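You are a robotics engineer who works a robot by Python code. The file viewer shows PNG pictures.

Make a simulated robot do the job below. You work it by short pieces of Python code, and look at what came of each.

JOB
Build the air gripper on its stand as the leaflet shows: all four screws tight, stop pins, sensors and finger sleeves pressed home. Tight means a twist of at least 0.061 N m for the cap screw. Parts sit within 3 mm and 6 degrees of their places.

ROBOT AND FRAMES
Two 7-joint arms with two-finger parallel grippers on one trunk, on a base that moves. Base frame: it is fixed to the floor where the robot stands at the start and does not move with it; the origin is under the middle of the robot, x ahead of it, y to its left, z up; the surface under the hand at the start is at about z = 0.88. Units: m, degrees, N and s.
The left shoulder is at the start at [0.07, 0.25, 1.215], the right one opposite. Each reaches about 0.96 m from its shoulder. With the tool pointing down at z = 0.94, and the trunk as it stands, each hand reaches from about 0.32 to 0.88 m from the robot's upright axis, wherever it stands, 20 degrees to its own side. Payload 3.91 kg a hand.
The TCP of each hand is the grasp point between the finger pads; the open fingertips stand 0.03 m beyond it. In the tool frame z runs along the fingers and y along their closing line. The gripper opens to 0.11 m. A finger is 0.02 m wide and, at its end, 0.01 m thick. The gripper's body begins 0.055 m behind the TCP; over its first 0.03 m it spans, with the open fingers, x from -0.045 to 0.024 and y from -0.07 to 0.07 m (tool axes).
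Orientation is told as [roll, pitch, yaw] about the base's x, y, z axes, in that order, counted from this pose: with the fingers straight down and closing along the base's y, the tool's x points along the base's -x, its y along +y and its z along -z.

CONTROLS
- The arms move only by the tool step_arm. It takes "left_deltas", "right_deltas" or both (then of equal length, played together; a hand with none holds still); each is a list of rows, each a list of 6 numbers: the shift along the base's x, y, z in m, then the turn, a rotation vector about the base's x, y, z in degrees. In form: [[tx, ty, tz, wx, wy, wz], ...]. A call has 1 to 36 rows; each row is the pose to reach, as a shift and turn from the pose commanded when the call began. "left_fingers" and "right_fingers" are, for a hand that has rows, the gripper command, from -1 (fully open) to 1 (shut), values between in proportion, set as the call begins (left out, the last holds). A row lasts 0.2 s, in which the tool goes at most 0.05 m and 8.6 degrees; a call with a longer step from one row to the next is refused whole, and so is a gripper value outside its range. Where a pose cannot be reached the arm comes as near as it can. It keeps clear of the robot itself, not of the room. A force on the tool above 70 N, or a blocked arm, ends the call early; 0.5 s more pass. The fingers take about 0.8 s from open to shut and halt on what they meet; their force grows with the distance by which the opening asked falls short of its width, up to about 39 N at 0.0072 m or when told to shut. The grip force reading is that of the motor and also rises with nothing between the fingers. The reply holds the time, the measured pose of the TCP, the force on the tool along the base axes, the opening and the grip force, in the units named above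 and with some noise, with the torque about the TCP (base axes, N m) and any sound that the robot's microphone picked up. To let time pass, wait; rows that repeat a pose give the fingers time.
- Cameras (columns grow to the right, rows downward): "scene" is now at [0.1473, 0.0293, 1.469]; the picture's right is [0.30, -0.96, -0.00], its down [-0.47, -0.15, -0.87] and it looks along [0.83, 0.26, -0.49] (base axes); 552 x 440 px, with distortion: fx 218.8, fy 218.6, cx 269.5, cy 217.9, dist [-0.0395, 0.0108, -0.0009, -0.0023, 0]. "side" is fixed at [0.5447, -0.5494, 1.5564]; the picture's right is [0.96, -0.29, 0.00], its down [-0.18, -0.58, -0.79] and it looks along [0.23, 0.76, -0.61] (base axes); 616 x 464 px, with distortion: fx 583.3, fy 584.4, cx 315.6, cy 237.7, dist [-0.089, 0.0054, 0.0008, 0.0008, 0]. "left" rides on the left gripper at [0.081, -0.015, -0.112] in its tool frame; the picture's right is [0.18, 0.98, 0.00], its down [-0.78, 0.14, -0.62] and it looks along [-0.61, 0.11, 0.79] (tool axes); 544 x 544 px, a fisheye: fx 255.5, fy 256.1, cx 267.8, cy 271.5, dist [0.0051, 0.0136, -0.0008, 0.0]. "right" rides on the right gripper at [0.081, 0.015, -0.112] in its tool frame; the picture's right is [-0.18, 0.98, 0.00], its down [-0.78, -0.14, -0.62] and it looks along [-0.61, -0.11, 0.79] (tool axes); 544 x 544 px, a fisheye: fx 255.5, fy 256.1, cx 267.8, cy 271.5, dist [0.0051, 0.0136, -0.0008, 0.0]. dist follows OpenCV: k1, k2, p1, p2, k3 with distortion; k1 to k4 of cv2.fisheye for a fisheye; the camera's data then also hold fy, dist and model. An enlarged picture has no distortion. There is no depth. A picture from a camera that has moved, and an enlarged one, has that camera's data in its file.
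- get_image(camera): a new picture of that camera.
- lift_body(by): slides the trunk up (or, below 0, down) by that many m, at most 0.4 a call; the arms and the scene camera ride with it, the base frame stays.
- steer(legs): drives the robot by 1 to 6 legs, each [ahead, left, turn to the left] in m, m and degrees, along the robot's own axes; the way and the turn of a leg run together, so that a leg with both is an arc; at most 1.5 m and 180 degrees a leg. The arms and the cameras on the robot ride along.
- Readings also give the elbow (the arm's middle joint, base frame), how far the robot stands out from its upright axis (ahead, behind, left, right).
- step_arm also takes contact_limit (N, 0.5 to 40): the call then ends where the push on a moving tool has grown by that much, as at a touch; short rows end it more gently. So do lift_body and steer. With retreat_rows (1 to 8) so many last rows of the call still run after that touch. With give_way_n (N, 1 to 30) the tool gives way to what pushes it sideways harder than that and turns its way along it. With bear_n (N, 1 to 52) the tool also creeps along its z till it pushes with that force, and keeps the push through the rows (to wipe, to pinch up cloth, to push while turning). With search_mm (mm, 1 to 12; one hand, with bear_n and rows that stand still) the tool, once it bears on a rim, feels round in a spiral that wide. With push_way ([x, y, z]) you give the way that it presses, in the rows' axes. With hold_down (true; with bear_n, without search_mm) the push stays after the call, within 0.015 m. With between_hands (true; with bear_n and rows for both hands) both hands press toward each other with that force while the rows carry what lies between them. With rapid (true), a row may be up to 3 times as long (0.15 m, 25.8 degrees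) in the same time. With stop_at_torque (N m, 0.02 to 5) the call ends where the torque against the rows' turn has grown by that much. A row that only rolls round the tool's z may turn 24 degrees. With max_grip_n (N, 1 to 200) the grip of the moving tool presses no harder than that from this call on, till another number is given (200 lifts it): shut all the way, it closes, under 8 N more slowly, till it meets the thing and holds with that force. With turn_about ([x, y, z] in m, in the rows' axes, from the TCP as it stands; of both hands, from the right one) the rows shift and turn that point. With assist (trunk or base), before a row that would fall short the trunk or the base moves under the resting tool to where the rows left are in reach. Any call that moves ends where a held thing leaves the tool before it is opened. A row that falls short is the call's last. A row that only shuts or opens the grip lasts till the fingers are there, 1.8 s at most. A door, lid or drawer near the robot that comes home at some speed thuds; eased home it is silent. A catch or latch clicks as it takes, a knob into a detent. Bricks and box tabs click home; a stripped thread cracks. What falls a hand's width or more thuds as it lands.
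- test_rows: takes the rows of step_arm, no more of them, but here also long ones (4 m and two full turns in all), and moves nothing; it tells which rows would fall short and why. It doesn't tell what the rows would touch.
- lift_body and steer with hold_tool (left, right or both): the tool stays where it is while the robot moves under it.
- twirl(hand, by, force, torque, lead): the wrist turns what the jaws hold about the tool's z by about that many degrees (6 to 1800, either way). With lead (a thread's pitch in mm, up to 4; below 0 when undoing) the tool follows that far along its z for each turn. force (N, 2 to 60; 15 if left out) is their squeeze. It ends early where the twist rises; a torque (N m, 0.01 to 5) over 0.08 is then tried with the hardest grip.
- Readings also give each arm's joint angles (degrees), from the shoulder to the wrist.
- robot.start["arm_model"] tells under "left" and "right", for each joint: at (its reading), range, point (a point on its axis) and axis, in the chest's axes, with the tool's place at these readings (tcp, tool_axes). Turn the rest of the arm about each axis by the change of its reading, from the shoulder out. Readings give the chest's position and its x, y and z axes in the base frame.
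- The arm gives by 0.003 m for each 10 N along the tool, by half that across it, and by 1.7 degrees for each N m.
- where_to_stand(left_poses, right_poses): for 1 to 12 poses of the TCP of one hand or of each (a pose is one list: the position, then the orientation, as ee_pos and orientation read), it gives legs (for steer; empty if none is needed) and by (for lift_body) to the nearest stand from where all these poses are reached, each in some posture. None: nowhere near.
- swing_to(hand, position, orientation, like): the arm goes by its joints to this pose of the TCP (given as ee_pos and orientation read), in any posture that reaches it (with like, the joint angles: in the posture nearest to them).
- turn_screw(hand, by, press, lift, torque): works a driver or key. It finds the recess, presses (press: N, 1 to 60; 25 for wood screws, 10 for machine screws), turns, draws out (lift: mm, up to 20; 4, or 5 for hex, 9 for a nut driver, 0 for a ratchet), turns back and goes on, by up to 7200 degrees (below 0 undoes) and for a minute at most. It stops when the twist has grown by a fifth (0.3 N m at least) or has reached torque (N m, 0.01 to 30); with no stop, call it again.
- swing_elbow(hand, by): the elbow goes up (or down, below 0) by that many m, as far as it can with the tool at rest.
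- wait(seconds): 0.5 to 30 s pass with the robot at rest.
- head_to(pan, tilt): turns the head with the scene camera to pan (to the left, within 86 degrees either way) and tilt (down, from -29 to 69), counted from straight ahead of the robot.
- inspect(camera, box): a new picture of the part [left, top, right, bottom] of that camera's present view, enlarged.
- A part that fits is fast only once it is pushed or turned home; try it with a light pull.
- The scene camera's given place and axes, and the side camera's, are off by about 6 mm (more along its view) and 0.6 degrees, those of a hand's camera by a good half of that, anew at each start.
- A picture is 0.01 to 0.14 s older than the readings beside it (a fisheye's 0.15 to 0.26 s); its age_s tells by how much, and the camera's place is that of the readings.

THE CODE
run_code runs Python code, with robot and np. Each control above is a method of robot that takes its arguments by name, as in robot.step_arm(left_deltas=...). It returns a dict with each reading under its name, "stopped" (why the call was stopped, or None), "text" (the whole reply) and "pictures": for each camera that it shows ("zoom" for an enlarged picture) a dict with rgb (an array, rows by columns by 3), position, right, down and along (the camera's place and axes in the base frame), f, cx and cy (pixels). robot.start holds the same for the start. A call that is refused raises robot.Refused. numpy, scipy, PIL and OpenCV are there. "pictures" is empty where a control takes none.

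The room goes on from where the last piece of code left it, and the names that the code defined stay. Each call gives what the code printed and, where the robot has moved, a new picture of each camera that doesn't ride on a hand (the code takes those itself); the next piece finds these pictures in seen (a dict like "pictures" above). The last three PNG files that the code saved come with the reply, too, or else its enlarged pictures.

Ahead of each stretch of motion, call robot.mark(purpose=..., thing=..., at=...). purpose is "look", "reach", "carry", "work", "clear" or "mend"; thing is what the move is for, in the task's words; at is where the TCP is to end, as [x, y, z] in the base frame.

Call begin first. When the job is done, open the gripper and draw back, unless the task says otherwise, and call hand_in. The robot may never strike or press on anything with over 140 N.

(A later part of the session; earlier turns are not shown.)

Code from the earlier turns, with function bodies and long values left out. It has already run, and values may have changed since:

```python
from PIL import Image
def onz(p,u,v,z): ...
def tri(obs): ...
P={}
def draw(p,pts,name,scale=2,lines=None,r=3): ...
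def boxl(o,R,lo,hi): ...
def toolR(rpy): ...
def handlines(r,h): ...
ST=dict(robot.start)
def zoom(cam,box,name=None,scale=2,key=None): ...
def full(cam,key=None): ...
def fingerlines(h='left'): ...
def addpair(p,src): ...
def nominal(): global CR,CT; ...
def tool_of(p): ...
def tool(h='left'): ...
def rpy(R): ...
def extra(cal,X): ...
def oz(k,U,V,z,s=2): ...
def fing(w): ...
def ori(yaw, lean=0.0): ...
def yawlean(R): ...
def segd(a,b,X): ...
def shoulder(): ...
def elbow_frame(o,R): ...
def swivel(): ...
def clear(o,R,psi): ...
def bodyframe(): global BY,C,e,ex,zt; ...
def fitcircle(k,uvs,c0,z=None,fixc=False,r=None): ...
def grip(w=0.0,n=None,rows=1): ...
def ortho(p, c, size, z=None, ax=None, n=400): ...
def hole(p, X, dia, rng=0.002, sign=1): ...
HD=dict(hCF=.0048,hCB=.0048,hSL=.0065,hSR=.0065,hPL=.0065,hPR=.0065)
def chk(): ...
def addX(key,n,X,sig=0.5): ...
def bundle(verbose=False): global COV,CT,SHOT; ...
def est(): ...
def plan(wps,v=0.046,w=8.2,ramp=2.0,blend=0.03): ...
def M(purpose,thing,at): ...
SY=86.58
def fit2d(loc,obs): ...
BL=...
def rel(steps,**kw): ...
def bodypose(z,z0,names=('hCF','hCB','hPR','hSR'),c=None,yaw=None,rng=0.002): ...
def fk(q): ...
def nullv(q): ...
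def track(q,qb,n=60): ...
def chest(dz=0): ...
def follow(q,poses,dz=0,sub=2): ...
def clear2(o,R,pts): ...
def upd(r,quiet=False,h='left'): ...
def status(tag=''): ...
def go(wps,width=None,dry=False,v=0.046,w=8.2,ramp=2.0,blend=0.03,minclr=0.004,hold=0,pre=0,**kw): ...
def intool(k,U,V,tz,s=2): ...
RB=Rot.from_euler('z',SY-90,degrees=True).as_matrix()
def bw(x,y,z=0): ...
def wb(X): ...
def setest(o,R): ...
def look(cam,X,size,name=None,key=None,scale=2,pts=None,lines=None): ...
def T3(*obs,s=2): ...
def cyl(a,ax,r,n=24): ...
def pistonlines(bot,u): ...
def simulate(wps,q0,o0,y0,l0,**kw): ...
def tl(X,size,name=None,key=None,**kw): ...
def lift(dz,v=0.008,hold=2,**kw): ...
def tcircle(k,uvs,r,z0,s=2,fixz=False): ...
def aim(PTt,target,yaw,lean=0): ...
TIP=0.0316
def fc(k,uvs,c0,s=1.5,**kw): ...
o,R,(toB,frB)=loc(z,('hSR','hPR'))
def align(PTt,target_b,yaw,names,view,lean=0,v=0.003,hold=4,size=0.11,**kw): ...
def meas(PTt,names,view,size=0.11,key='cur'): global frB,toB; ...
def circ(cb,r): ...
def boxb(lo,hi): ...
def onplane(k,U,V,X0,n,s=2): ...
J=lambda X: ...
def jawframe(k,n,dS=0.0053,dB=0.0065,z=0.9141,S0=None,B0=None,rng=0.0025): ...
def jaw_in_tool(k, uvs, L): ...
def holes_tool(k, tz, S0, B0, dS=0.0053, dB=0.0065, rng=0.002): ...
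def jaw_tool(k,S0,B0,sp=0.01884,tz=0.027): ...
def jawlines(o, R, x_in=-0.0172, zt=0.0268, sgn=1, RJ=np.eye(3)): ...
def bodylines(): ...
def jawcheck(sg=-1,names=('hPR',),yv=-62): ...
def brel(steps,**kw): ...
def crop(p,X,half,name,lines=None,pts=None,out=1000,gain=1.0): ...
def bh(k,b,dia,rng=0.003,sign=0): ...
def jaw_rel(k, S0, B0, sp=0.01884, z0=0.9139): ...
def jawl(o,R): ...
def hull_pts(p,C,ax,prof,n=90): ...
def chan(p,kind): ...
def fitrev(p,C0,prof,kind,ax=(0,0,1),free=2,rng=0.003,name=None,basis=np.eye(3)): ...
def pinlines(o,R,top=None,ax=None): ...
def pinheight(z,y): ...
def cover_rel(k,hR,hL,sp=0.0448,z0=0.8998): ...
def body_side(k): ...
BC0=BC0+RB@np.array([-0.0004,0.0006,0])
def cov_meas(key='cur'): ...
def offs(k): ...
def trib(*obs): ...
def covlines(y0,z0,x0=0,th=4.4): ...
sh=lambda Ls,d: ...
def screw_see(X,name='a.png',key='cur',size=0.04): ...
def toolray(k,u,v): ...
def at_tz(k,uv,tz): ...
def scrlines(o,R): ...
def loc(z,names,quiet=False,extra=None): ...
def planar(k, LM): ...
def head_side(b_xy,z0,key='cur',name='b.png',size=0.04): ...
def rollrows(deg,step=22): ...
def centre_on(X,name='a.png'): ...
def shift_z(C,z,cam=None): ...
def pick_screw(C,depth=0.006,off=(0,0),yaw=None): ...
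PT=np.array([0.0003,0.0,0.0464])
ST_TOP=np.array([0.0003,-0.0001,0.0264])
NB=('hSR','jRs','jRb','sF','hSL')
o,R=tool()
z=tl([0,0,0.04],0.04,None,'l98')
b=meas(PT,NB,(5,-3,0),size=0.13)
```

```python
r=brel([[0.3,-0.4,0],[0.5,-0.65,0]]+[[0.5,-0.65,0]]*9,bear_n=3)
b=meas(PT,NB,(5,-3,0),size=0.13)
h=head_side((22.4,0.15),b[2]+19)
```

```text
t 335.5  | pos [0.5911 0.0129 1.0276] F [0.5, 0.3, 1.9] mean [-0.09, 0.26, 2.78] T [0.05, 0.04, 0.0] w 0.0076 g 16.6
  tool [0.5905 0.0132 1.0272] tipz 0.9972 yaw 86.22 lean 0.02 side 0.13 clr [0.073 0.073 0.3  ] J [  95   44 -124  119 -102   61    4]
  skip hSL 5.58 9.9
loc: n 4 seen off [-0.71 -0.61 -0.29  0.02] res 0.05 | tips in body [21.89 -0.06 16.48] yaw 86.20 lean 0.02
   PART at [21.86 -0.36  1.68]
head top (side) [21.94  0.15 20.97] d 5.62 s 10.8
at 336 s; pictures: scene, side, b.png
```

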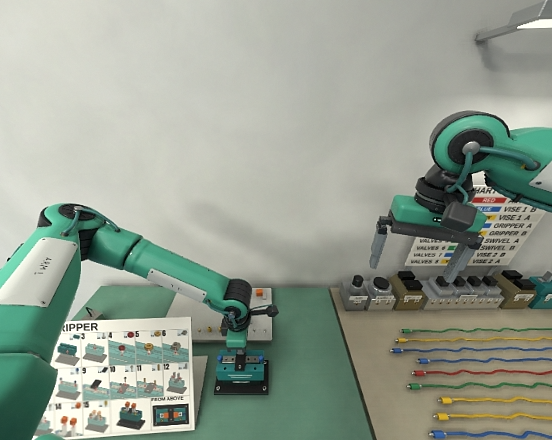

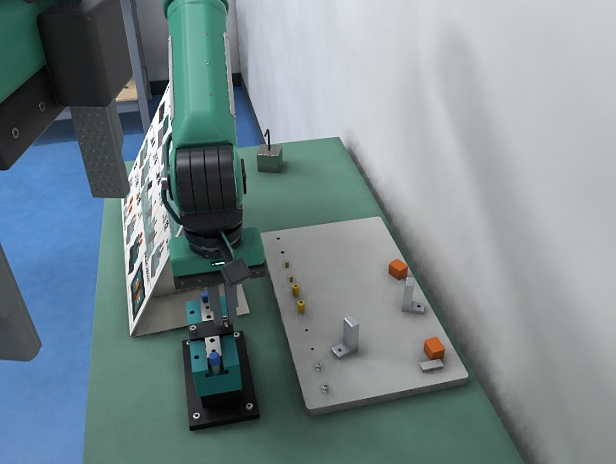

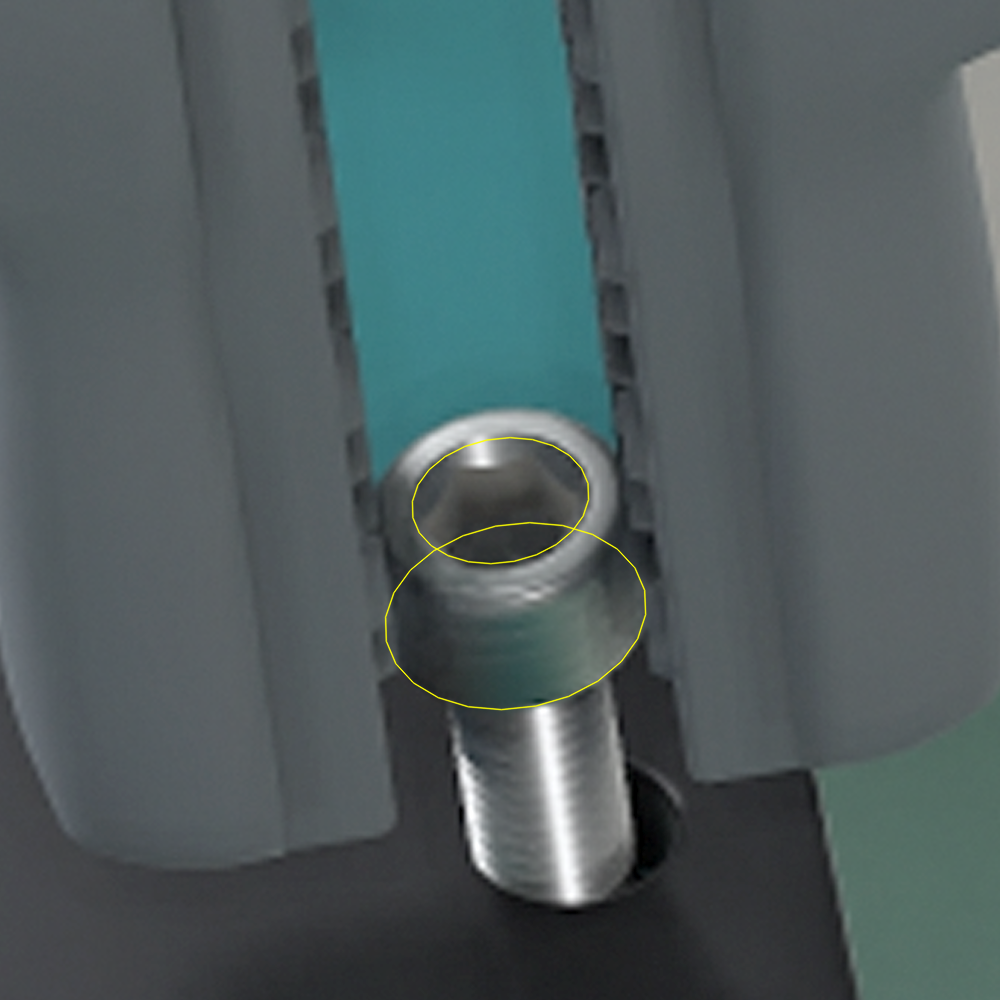

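```python
r=rel([[0,0,0]]*2,bear_n=4,search_mm=1.5)
b=meas(PT,NB,(5,-3,0),size=0.13)
h=head_side((22.4,0.15),b[2]+19)
```

```text
t 339.6 STOP stopped in row 2 (left hand): it sank and bears again, or is held from two sides; the commanded pose is now th | pos [0.5916 0.0124 1.0198] F [-0.3, 0.6, -1.2] mean [-0.17, 0.37, 2.5] T [0.0, -0.01, -0.03] w 0.0076 g 16.6
   > the left tool went since the first touch: [0.0007, -0.0019, -0.008]
  tool [0.592  0.0104 1.0189] tipz 0.9889 yaw 86.11 lean -0.02 side 0.16 clr [0.068 0.076 0.299] J [  94   43 -124  118 -103   61    4]
  skip hSL 5.66 8.6
loc: n 4 seen off [-0.02 -1.54 -0.57 -0.09] res 0.09 | tips in body [22.86 -1.81  8.5 ] yaw 86.20 lean -0.02
   PART at [22.81 -2.12 -6.3 ]
head top (side) [22.81  0.15 12.93] d 5.53 s 12.5
at 340 s; pictures: scene, side, b.png
```

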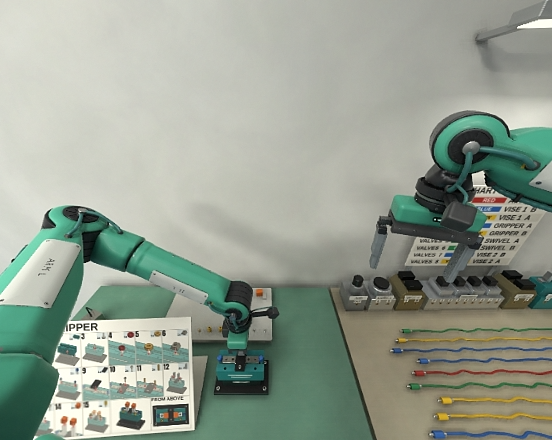

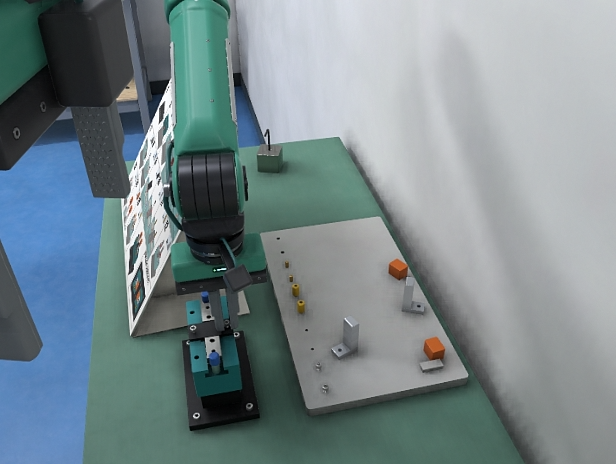

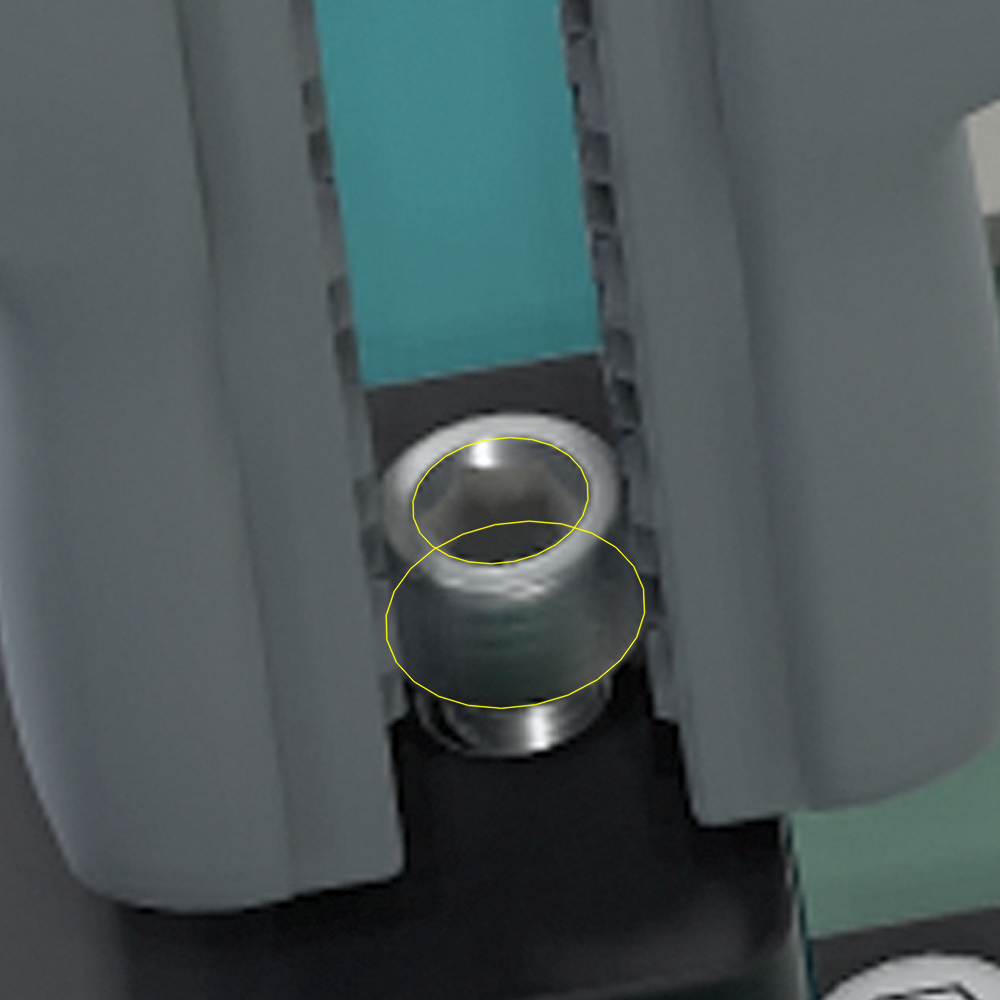

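```python
M('work','cap screw',tool()[0])
r=rel([[0,0,0]]*3,left_fingers=fing(0.015))
b=meas([0,0,TIP],NB[:4],(5,-3,0),size=0.13)
h=head_side((22.4,0.15),13)
z=look('left',bw(22.4,0,13.1),0.04,None,'cur'); C,d,s=hole(z,frB([22.4,0,13.1]),0.0055,0.003,sign=1); print('head in loc frame',toB(C).round(2),d,s)
crop(z,C,150,'a.png',lines=[cyl(C,[0,0,1],0.0027)],gain=1.3)
z=look('scene',bw(0,0,5),0.09,'c.png','c99')
```

```text
t 340.5  | pos [0.5918 0.0122 1.0201] F [-0.2, 0.5, 0.6] mean [0.0, 0.08, -0.34] T [0.03, 0.01, -0.03] w 0.0143 g 0.1
  tool [0.5922 0.0103 1.0191] tipz 0.9891 yaw 86.11 lean -0.03 side 0.22 clr [0.068 0.076 0.298] J [  94   43 -124  118 -103   61    4]
loc: n 4 seen off [-0.   -1.54 -0.56 -0.08] res 0.09 | tips in body [23.02 -1.91  8.7 ] yaw 86.19 lean -0.03
   PART at [23.02 -1.91  8.7 ]
head top (side) [22.76  0.15 12.93] d 5.54 s 15.4
head in loc frame [22.67 -0.04 13.1 ] 0.005568719061032153 12.448484208920362
at 341 s; pictures: scene, side, b.png, a.png, c.png
```

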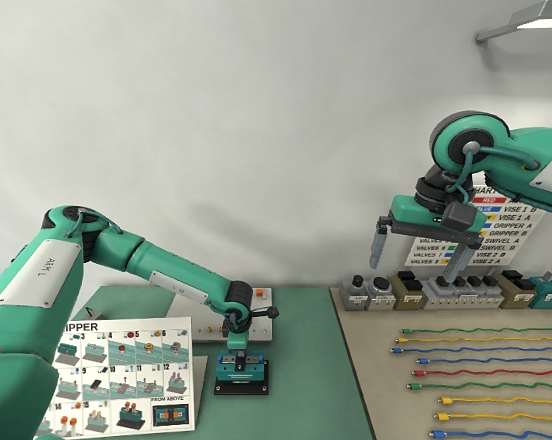

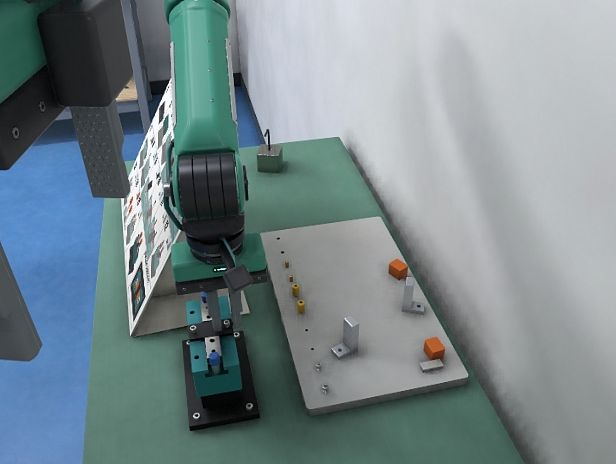

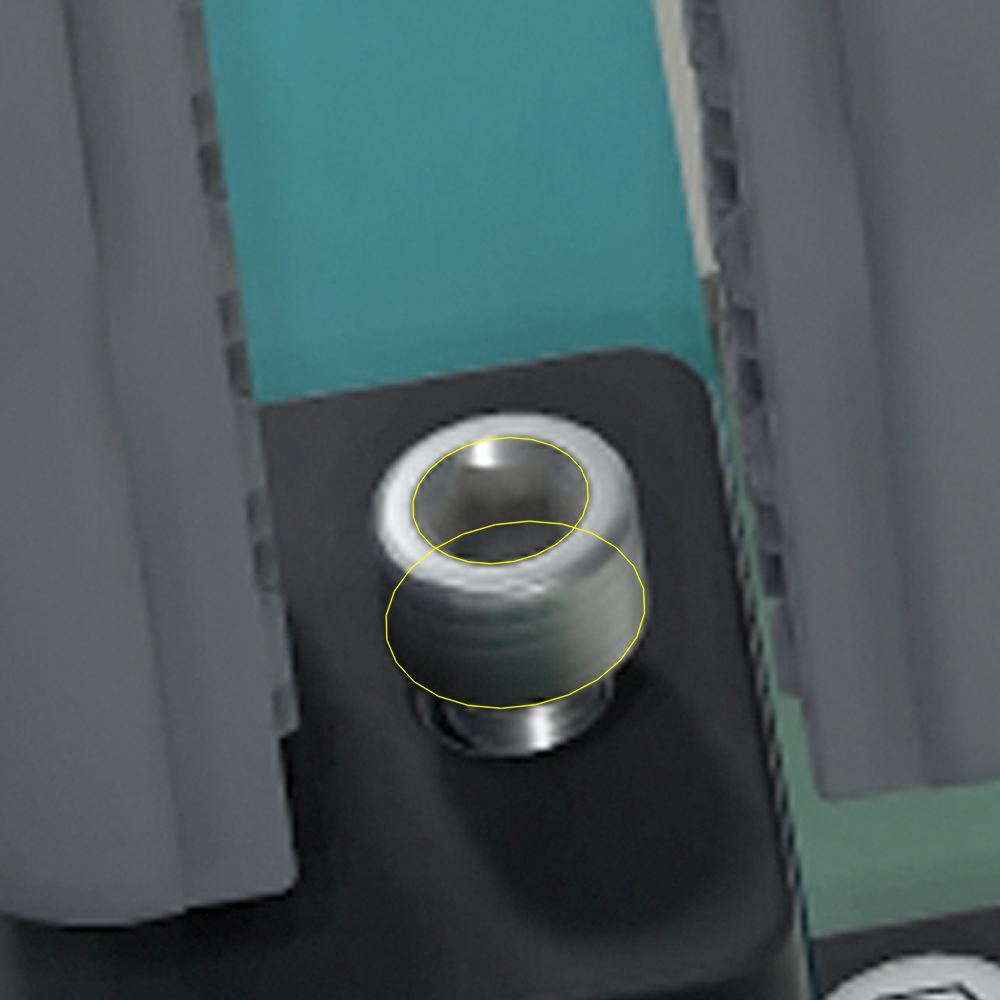

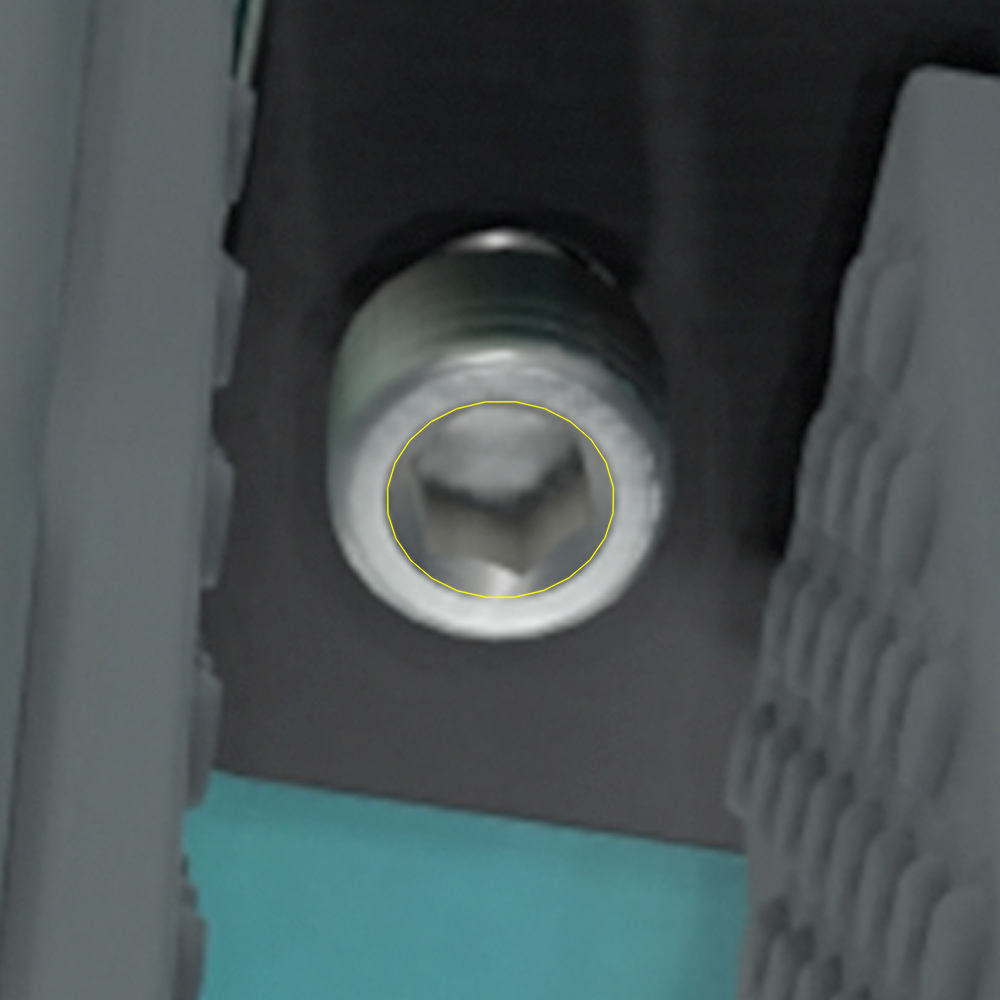

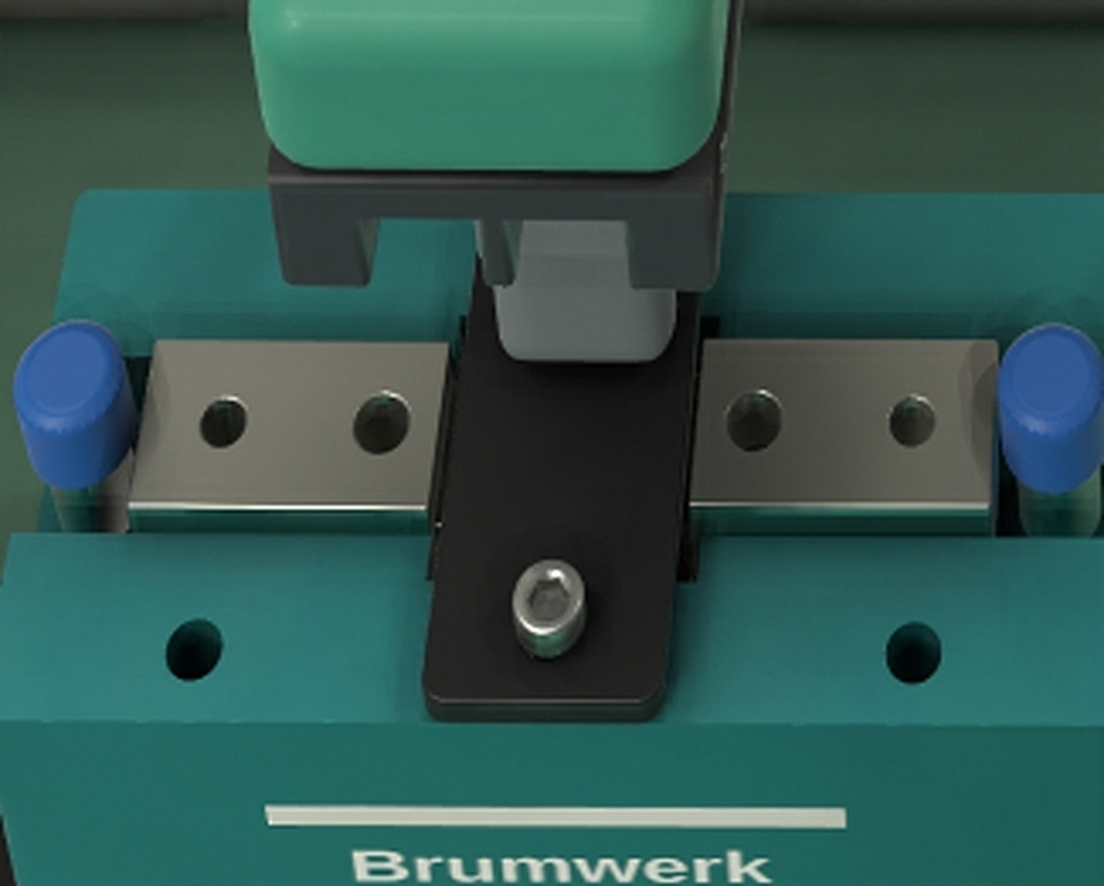

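```python
def stroke(deg,grip_n=12,tq=0.07,shift=None):
    rows=[[0.]*6]+rollrows(-deg)
    r=upd(robot.step_arm(left_deltas=rows,left_fingers=1,max_grip_n=grip_n,stop_at_torque=tq)); return r
def back(deg,shift=(0,0,0),hold=0):
    s=list(map(float,RB@np.array(shift)*1e-3))
    rows=[[0.]*6]+([s+[0,0,0]] if np.any(shift) else [])+[s+x[3:] for x in rollrows(deg)]; rows+=[rows[-1]]*hold
    r=upd(robot.step_arm(left_deltas=rows,left_fingers=fing(0.014),max_grip_n=200)); status(); return r
r=brel([[-0.3,1.2,-1.0],[-0.4,1.7,-1.5]])
r=stroke(86); status()
h=head_side((22.4,0.15),13) if False else None
r=back(175,hold=3)
z=look('left',bw(22.4,0,12.9),0.05,None,'cur'); C,d,s=hole(z,bw(22.4,0,12.9),0.0055,0.003,sign=1); o,R=tool(); print('head - tips (body axes)',(RB.T@(C-o-TIP*R[:,2])*1e3).round(2),d,s)
f=crop(z,C,200,'a.png',lines=[cyl(C,[0,0,1],0.0027)],gain=1.3)
z=look('scene',bw(22,0,10),0.06,'c.png','c100')
```

```text
t 341.1  | pos [0.5904 0.0128 1.0171] F [0.3, -0.5, -0.2] mean None T [-0.02, 0.0, -0.03] w 0.0143 g 0.0
  tool [0.59   0.0136 1.0175] tipz 0.9875 yaw 86.29 lean -0.02 side 0.29 clr [0.065 0.072 0.301] J [  94   43 -124  118 -104   61    4]
t 343.2  | pos [0.5928 0.0138 1.0173] F [4.2, -3.2, -0.7] mean None T [-0.05, -0.12, 0.0] w 0.0072 g 28.7
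  tool [0.5921 0.0125 1.0164] tipz 0.9864 yaw 0.09 lean 0.18 side -0.25 clr [0.065 0.058 0.315] J [  95   43 -125  119 -103   61  -82]
t 347.1  | pos [0.5905 0.0142 1.0185] F [0.5, 0.6, -0.3] mean [0.0, -0.11, 0.01] T [0.03, 0.07, -0.01] w 0.0141 g 0.0
  tool [0.5929 0.0132 1.0183] tipz 0.9883 yaw 175.37 lean 0.08 side 0.28 clr [0.052 0.055 0.247] J [  83   48 -110  119 -107   71   90]
head - tips (body axes) [-1.33 -0.46  5.59] 0.005746495899050968 8.485626708441748
at 347 s; pictures: scene, side, a.png, c.png
```

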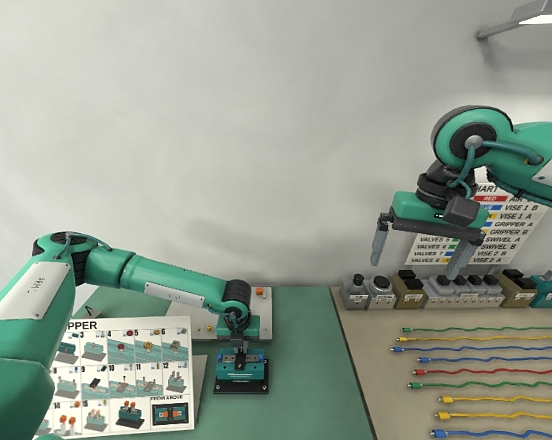

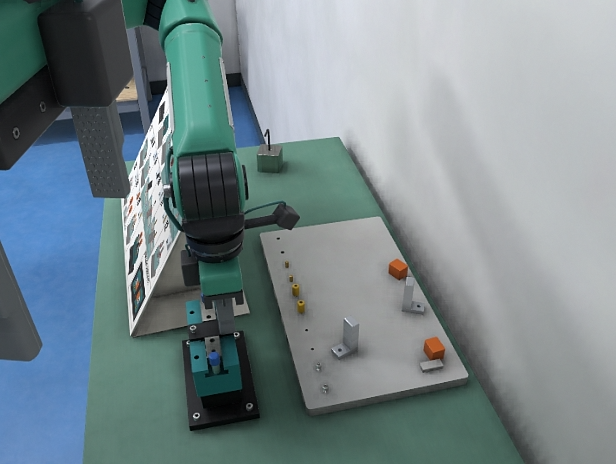

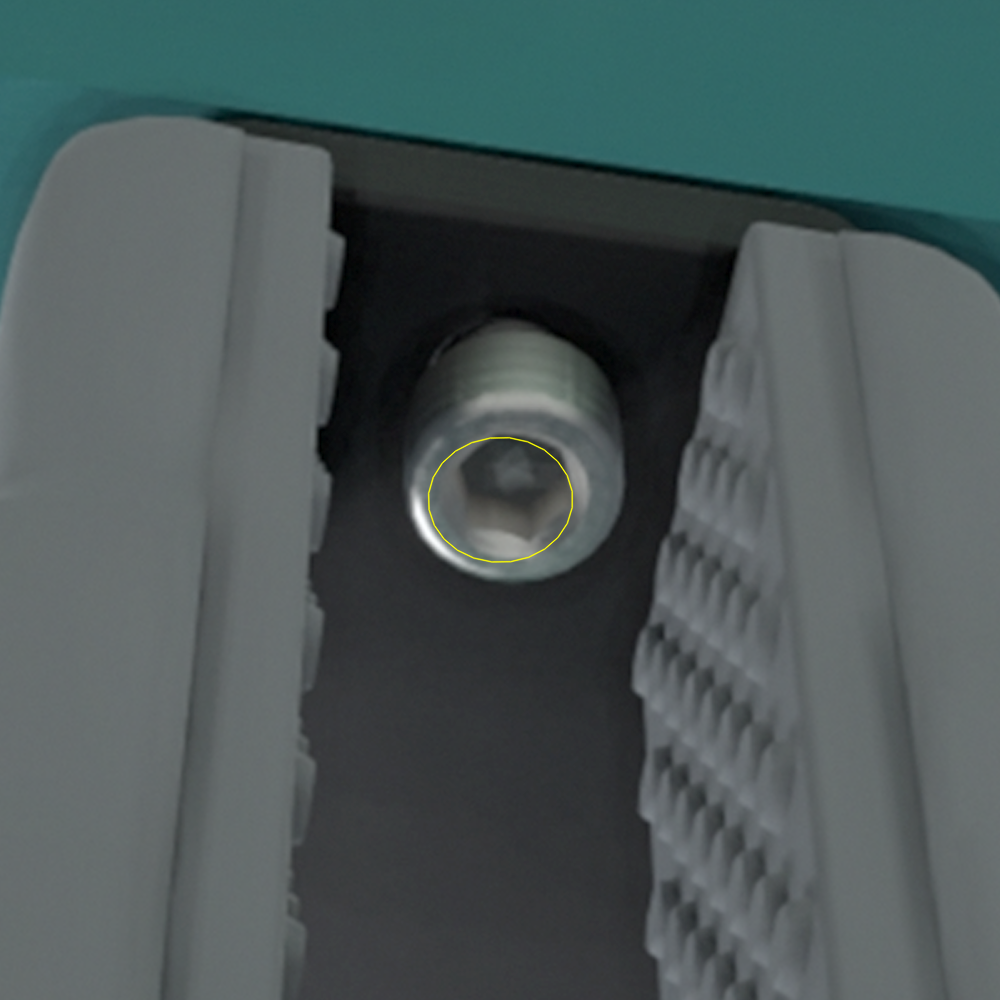

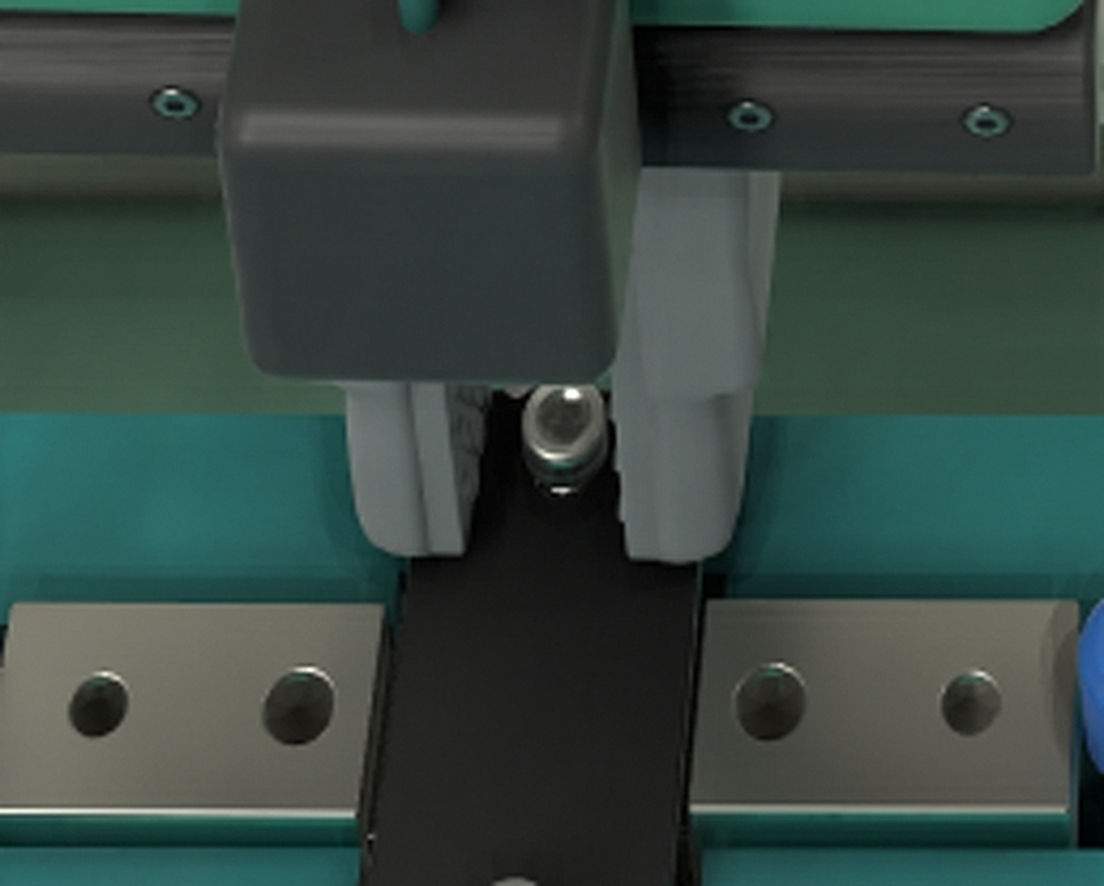

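```python
import inspect
status()
```

```text
  tool [0.5929 0.0132 1.0183] tipz 0.9883 yaw 175.37 lean 0.08 side 0.28 clr [0.052 0.055 0.247] J [  83   48 -110  119 -107   71   90]
at 347 s; pictures: none, as the robot has not moved
```

```python
print(BL,HD,PT,ST_TOP,BC0)
z=tl([0,0,0.03],0.07,'a.png','cur')
z2=look('side',bw(0,0,10),0.16,'b.png','s')
```

```text
{'hCF': array([-0.0224,  0.    ,  0.    ]), 'hCB': array([0.0224, 0.    , 0.    ]), 'hSL': array([-0.0224,  0.0419,  0.    ]), 'hSR': array([-0.0224, -0.0419,  0.    ]), 'hPL': array([ 0.    ,  0.0583, -0.014 ]), 'hPR': array([ 0.    , -0.0583, -0.014 ]), 'jRs': array([ 0.0003, -0.0405,  0.0047]), 'jRb': array([ 0.0003, -0.0215,  0.0047]), 'jLs': array([-0.0001,  0.042 ,  0.0047]), 'jLb': array([-0.0002,  0.0231,  0.0047]), 'cB': array([0.0229, 0.0008, 0.005 ]), 'cF': array([-0.022 ,  0.0003,  0.005 ]), 'sF': array([-0.0223,  0.    ,  0.0124])} {'hCF': 0.0048, 'hCB': 0.0048, 'hSL': 0.0065, 'hSR': 0.0065, 'hPL': 0.0065, 'hPR': 0.0065, 'jRs': np.float64(0.00577), 'jRb': np.float64(0.0068), 'jLs': np.float64(0.0054), 'jLb': np.float64(0.006690000000000001), 'cB': np.float64(0.006019999999999999), 'cF': np.float64(0.006), 'sF': 0.0055} [0.0003 0.     0.0464] [ 0.0003 -0.0001  0.0264] [0.5693 0.0152 0.9794]
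at 347 s; pictures: a.png, b.png
```

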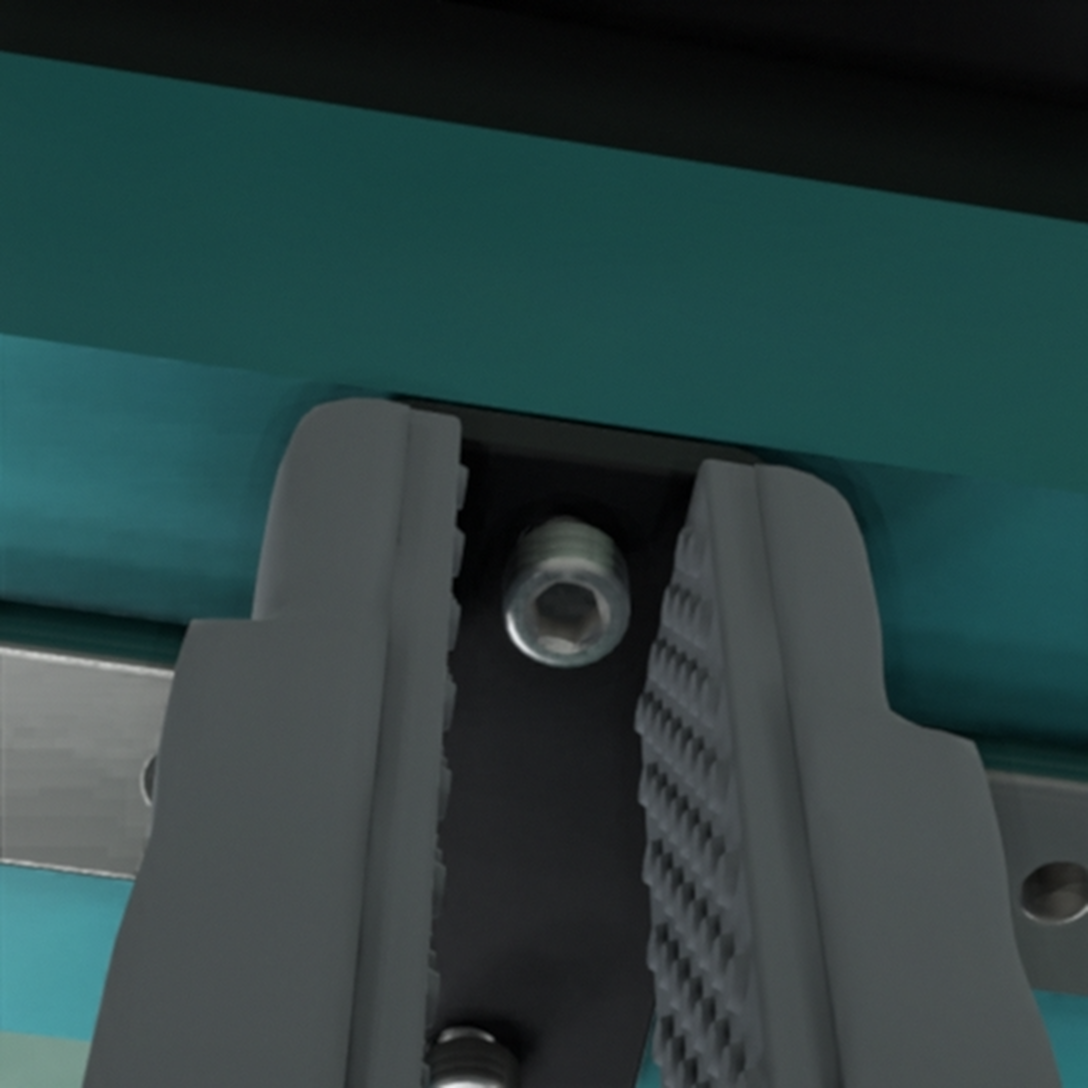

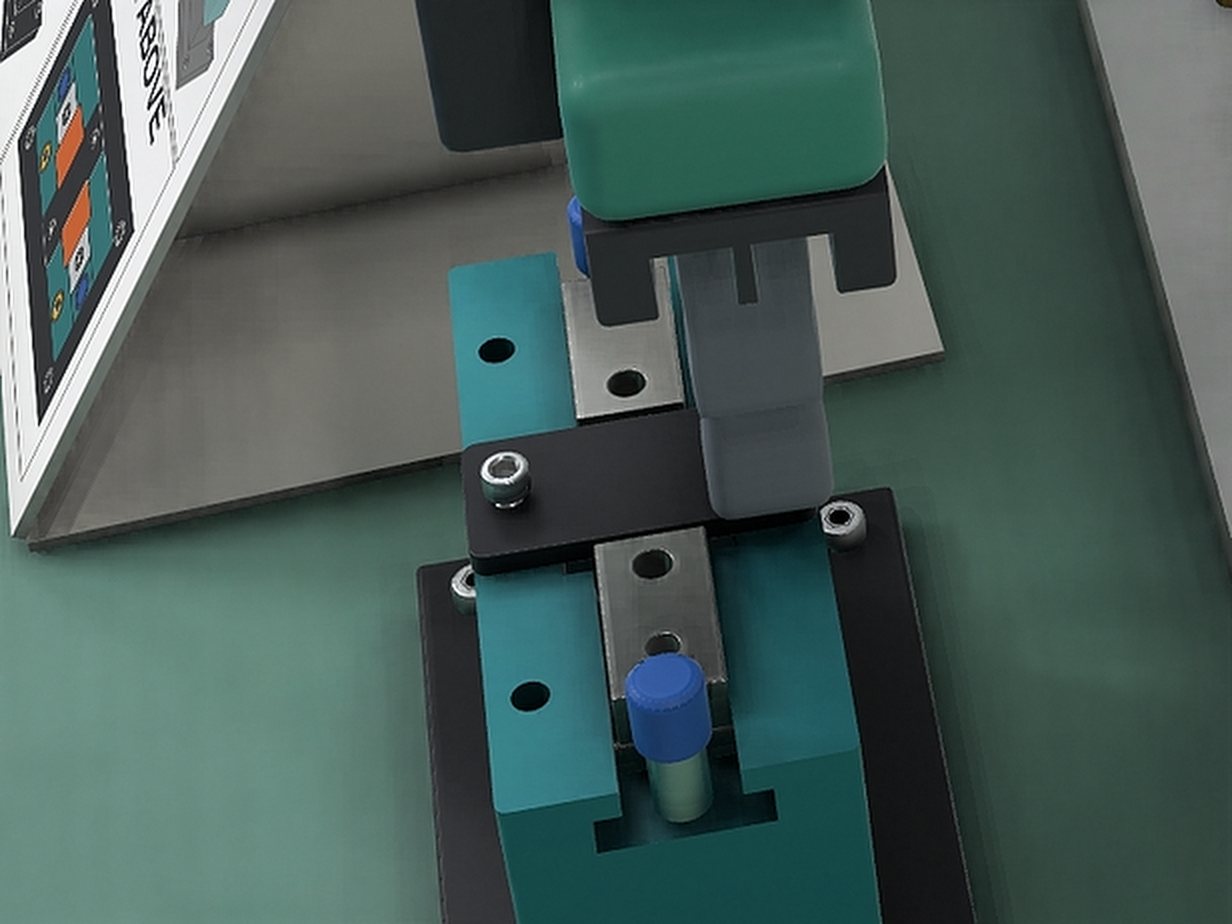

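```python
print(list(P.keys()))
import glob,os
print(sorted(glob.glob('*.png')))
f=full('scene'); Image.fromarray(f['rgb'].astype('uint8')).resize((1104,880),Image.LANCZOS).save('a.png')
f=full('side'); Image.fromarray(f['rgb'].astype('uint8')).resize((1232,928),Image.LANCZOS).save('b.png')
print(ST['head pan'] if 'head pan' in ST else [k for k in ST])
```

```text
['scene0', 'side0', 'left0', 'right0', 'sc_tray', 'sc_stand', 'r0_stand', 'sd_far', 'sd_near', 'sd_stand', 'sd_key', 'r0_trayA', 'r0_trayB', 'l0_trayB', 'l0_trayA', 'l0_key', 'sd_block', 'sc_under', 'r0_base', 'l1_far', 'l1_near', 'l1_stand', 'sc1_tray', 'sc1_stand', 'right1', 'l1_fp', 'l1_fm', 's1_f', 'l2_body', 'l2_scr', 'l2_br', 'l2_bore', 'l3_body', 'l3_scr', 'l3_br', 'l3_f2', 'l4_body', 'l5_body', 's5_body', 'l6_body', 'l7_body', 'l7_rail', 'l8_body', 'l9_body', 'sc9', 'r9', 'l10', 's10', 'l10_jB', 'l10_jA', 's10_jB', 'l11', 'l11_j', 's12_p', 's12_tray', 'r12_p', 'sc12_p', 'l13', 's13', 'l14', 'l15', 'l16', 'l17', 'l18', 's18', 'l19', 'l20', 'l21', 'l21b', 'l22b', 'l22', 's22', 'l23', 's23', 'l24', 'l25', 'l26b', 'l26', 'l27b', 'l27', 'l28', 'l29', 'l30', 'l31', 'l32b', 'l32', 's32', 'cur', 'l33', 'l34', 'l35', 's35', 'l36', 'l37', 'l38', 'l39', 'l40', 'l41', 's41', 'l42', 'l43', 's43', 's43j', 'l44', 'l45', 's45', 'r45', 'l46', 's46', 'l47', 's47', 'l48', 's48', 'l49', 's49', 'c49', 'r49', 'l50', 'c50', 's50', 'l51', 's51', 'l52', 's52', 'c52', 'l53', 's53', 'c53', 'leaf_top', 'l54', 's54', 'cE', 'sE', 'rE', 'l55', 's55', 'l56', 's56', 'l57', 'l58', 's58', 'l59', 'c59', 'l60', 'l60b', 's60', 'l61', 's61', 'l62', 's62', 'l63', 's63', 's64', 'r64', 'l65', 's65', 'l66', 'l67', 's67', 'l68', 's68', 's69', 'l69', 'c69', 's70', 'l70', 's71', 'l71', 'l72', 's72', 's72b', 'c72', 'l73', 'l74', 's74', 'l75', 's75',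 's76', 's77', 's78', 'r78', 'c78', 'l79', 's79', 's79b', 'l80', 'l81', 's81', 'l82', 's82', 'l83', 's83', 'l84', 'l84b', 'c84', 's85', 'c85', 'c85w', 's85b', 's86', 'l87', 'l87b', 's87', 'c87', 's88', 'r88', 'c88', 's89', 'c89', 'l90', 's90', 'l91', 's91', 's92', 's93', 'l94', 's95', 's96', 'c96', 'l97', 'l97b', 's97', 's98', 'l98', 'c99', 'c100', 's']
['a.png', 'b.png', 'c.png', 'side.png']
['stopped', 'text', 'time', 'left_ee_pos', 'left_orientation', 'left_ft_force', 'left_torque', 'left_width', 'left_grip_force', 'left_joint angles', 'left_elbow', 'right_ee_pos', 'right_orientation', 'right_ft_force', 'right_torque', 'right_width', 'right_grip_force', 'right_joint angles', 'right_elbow', 'trunk travel left (down, up)', 'robot x, y, heading', 'stands out', 'chest position', 'chest axes', 'head pan, tilt', 'pictures', 'arm_model', "left joints allow a turn about the tool's z of", 'left_mean force', 'right_mean force', 'stopped in row 7 (left hand)', 'stopped in row 8 (left hand)', 'stopped in row 9 (left hand)', 'stopped in row 4 (left hand)', 'the left tool went since the first touch', 'stopped in row 5 (left hand)', 'heard', 'stopped in row 6 (left hand)', 'stopped in row 10 (left hand)', 'fingers rolled', 'strokes', 'stopped in row 2 (left hand)']
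at 347 s; pictures: a.png, b.png
```

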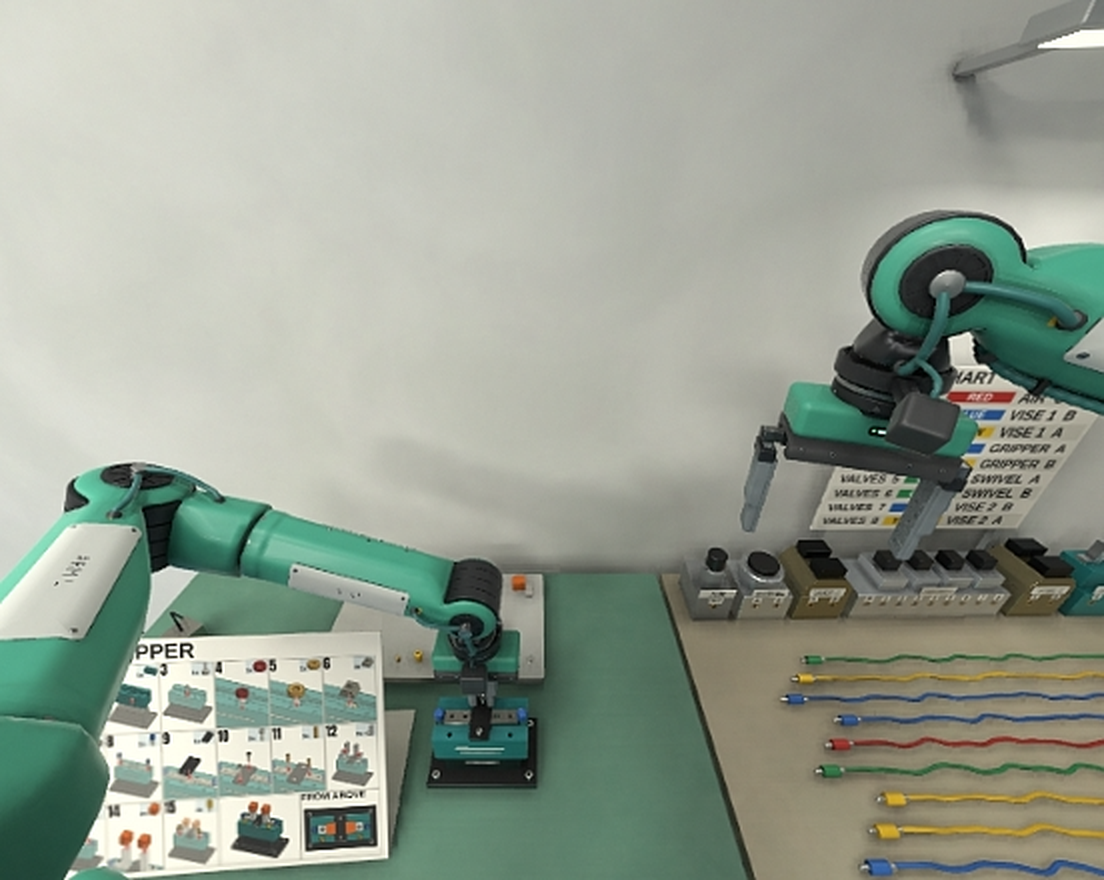

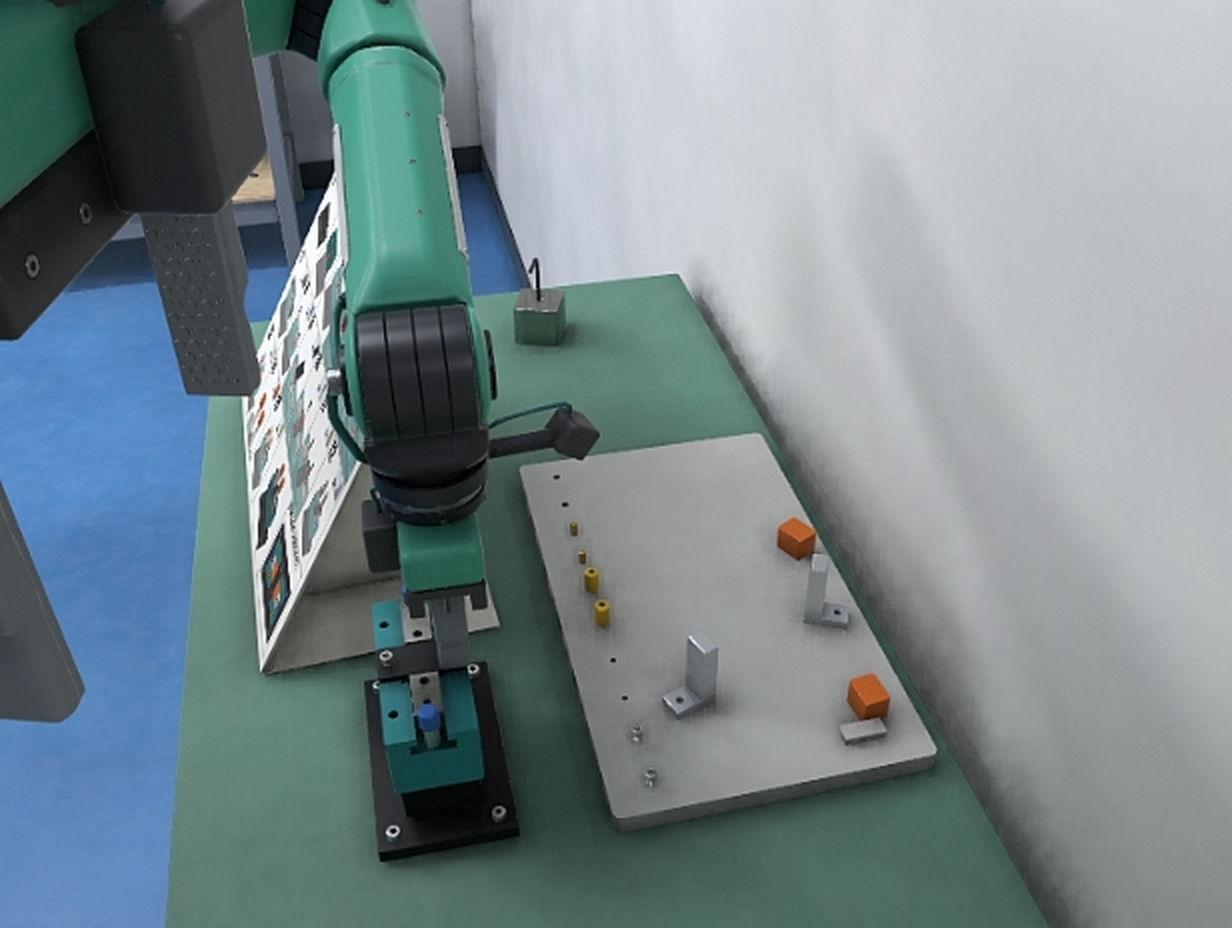

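```python
z=zoom('scene',[105,362,195,402],'a.png',2,'lf1')
z=zoom('scene',[30,395,120,440],'b.png',2,'lf2')
z=zoom('scene',[105,392,195,432],'c.png',2,'lf3')
```

```text
at 347 s; pictures: a.png, b.png, c.png
```

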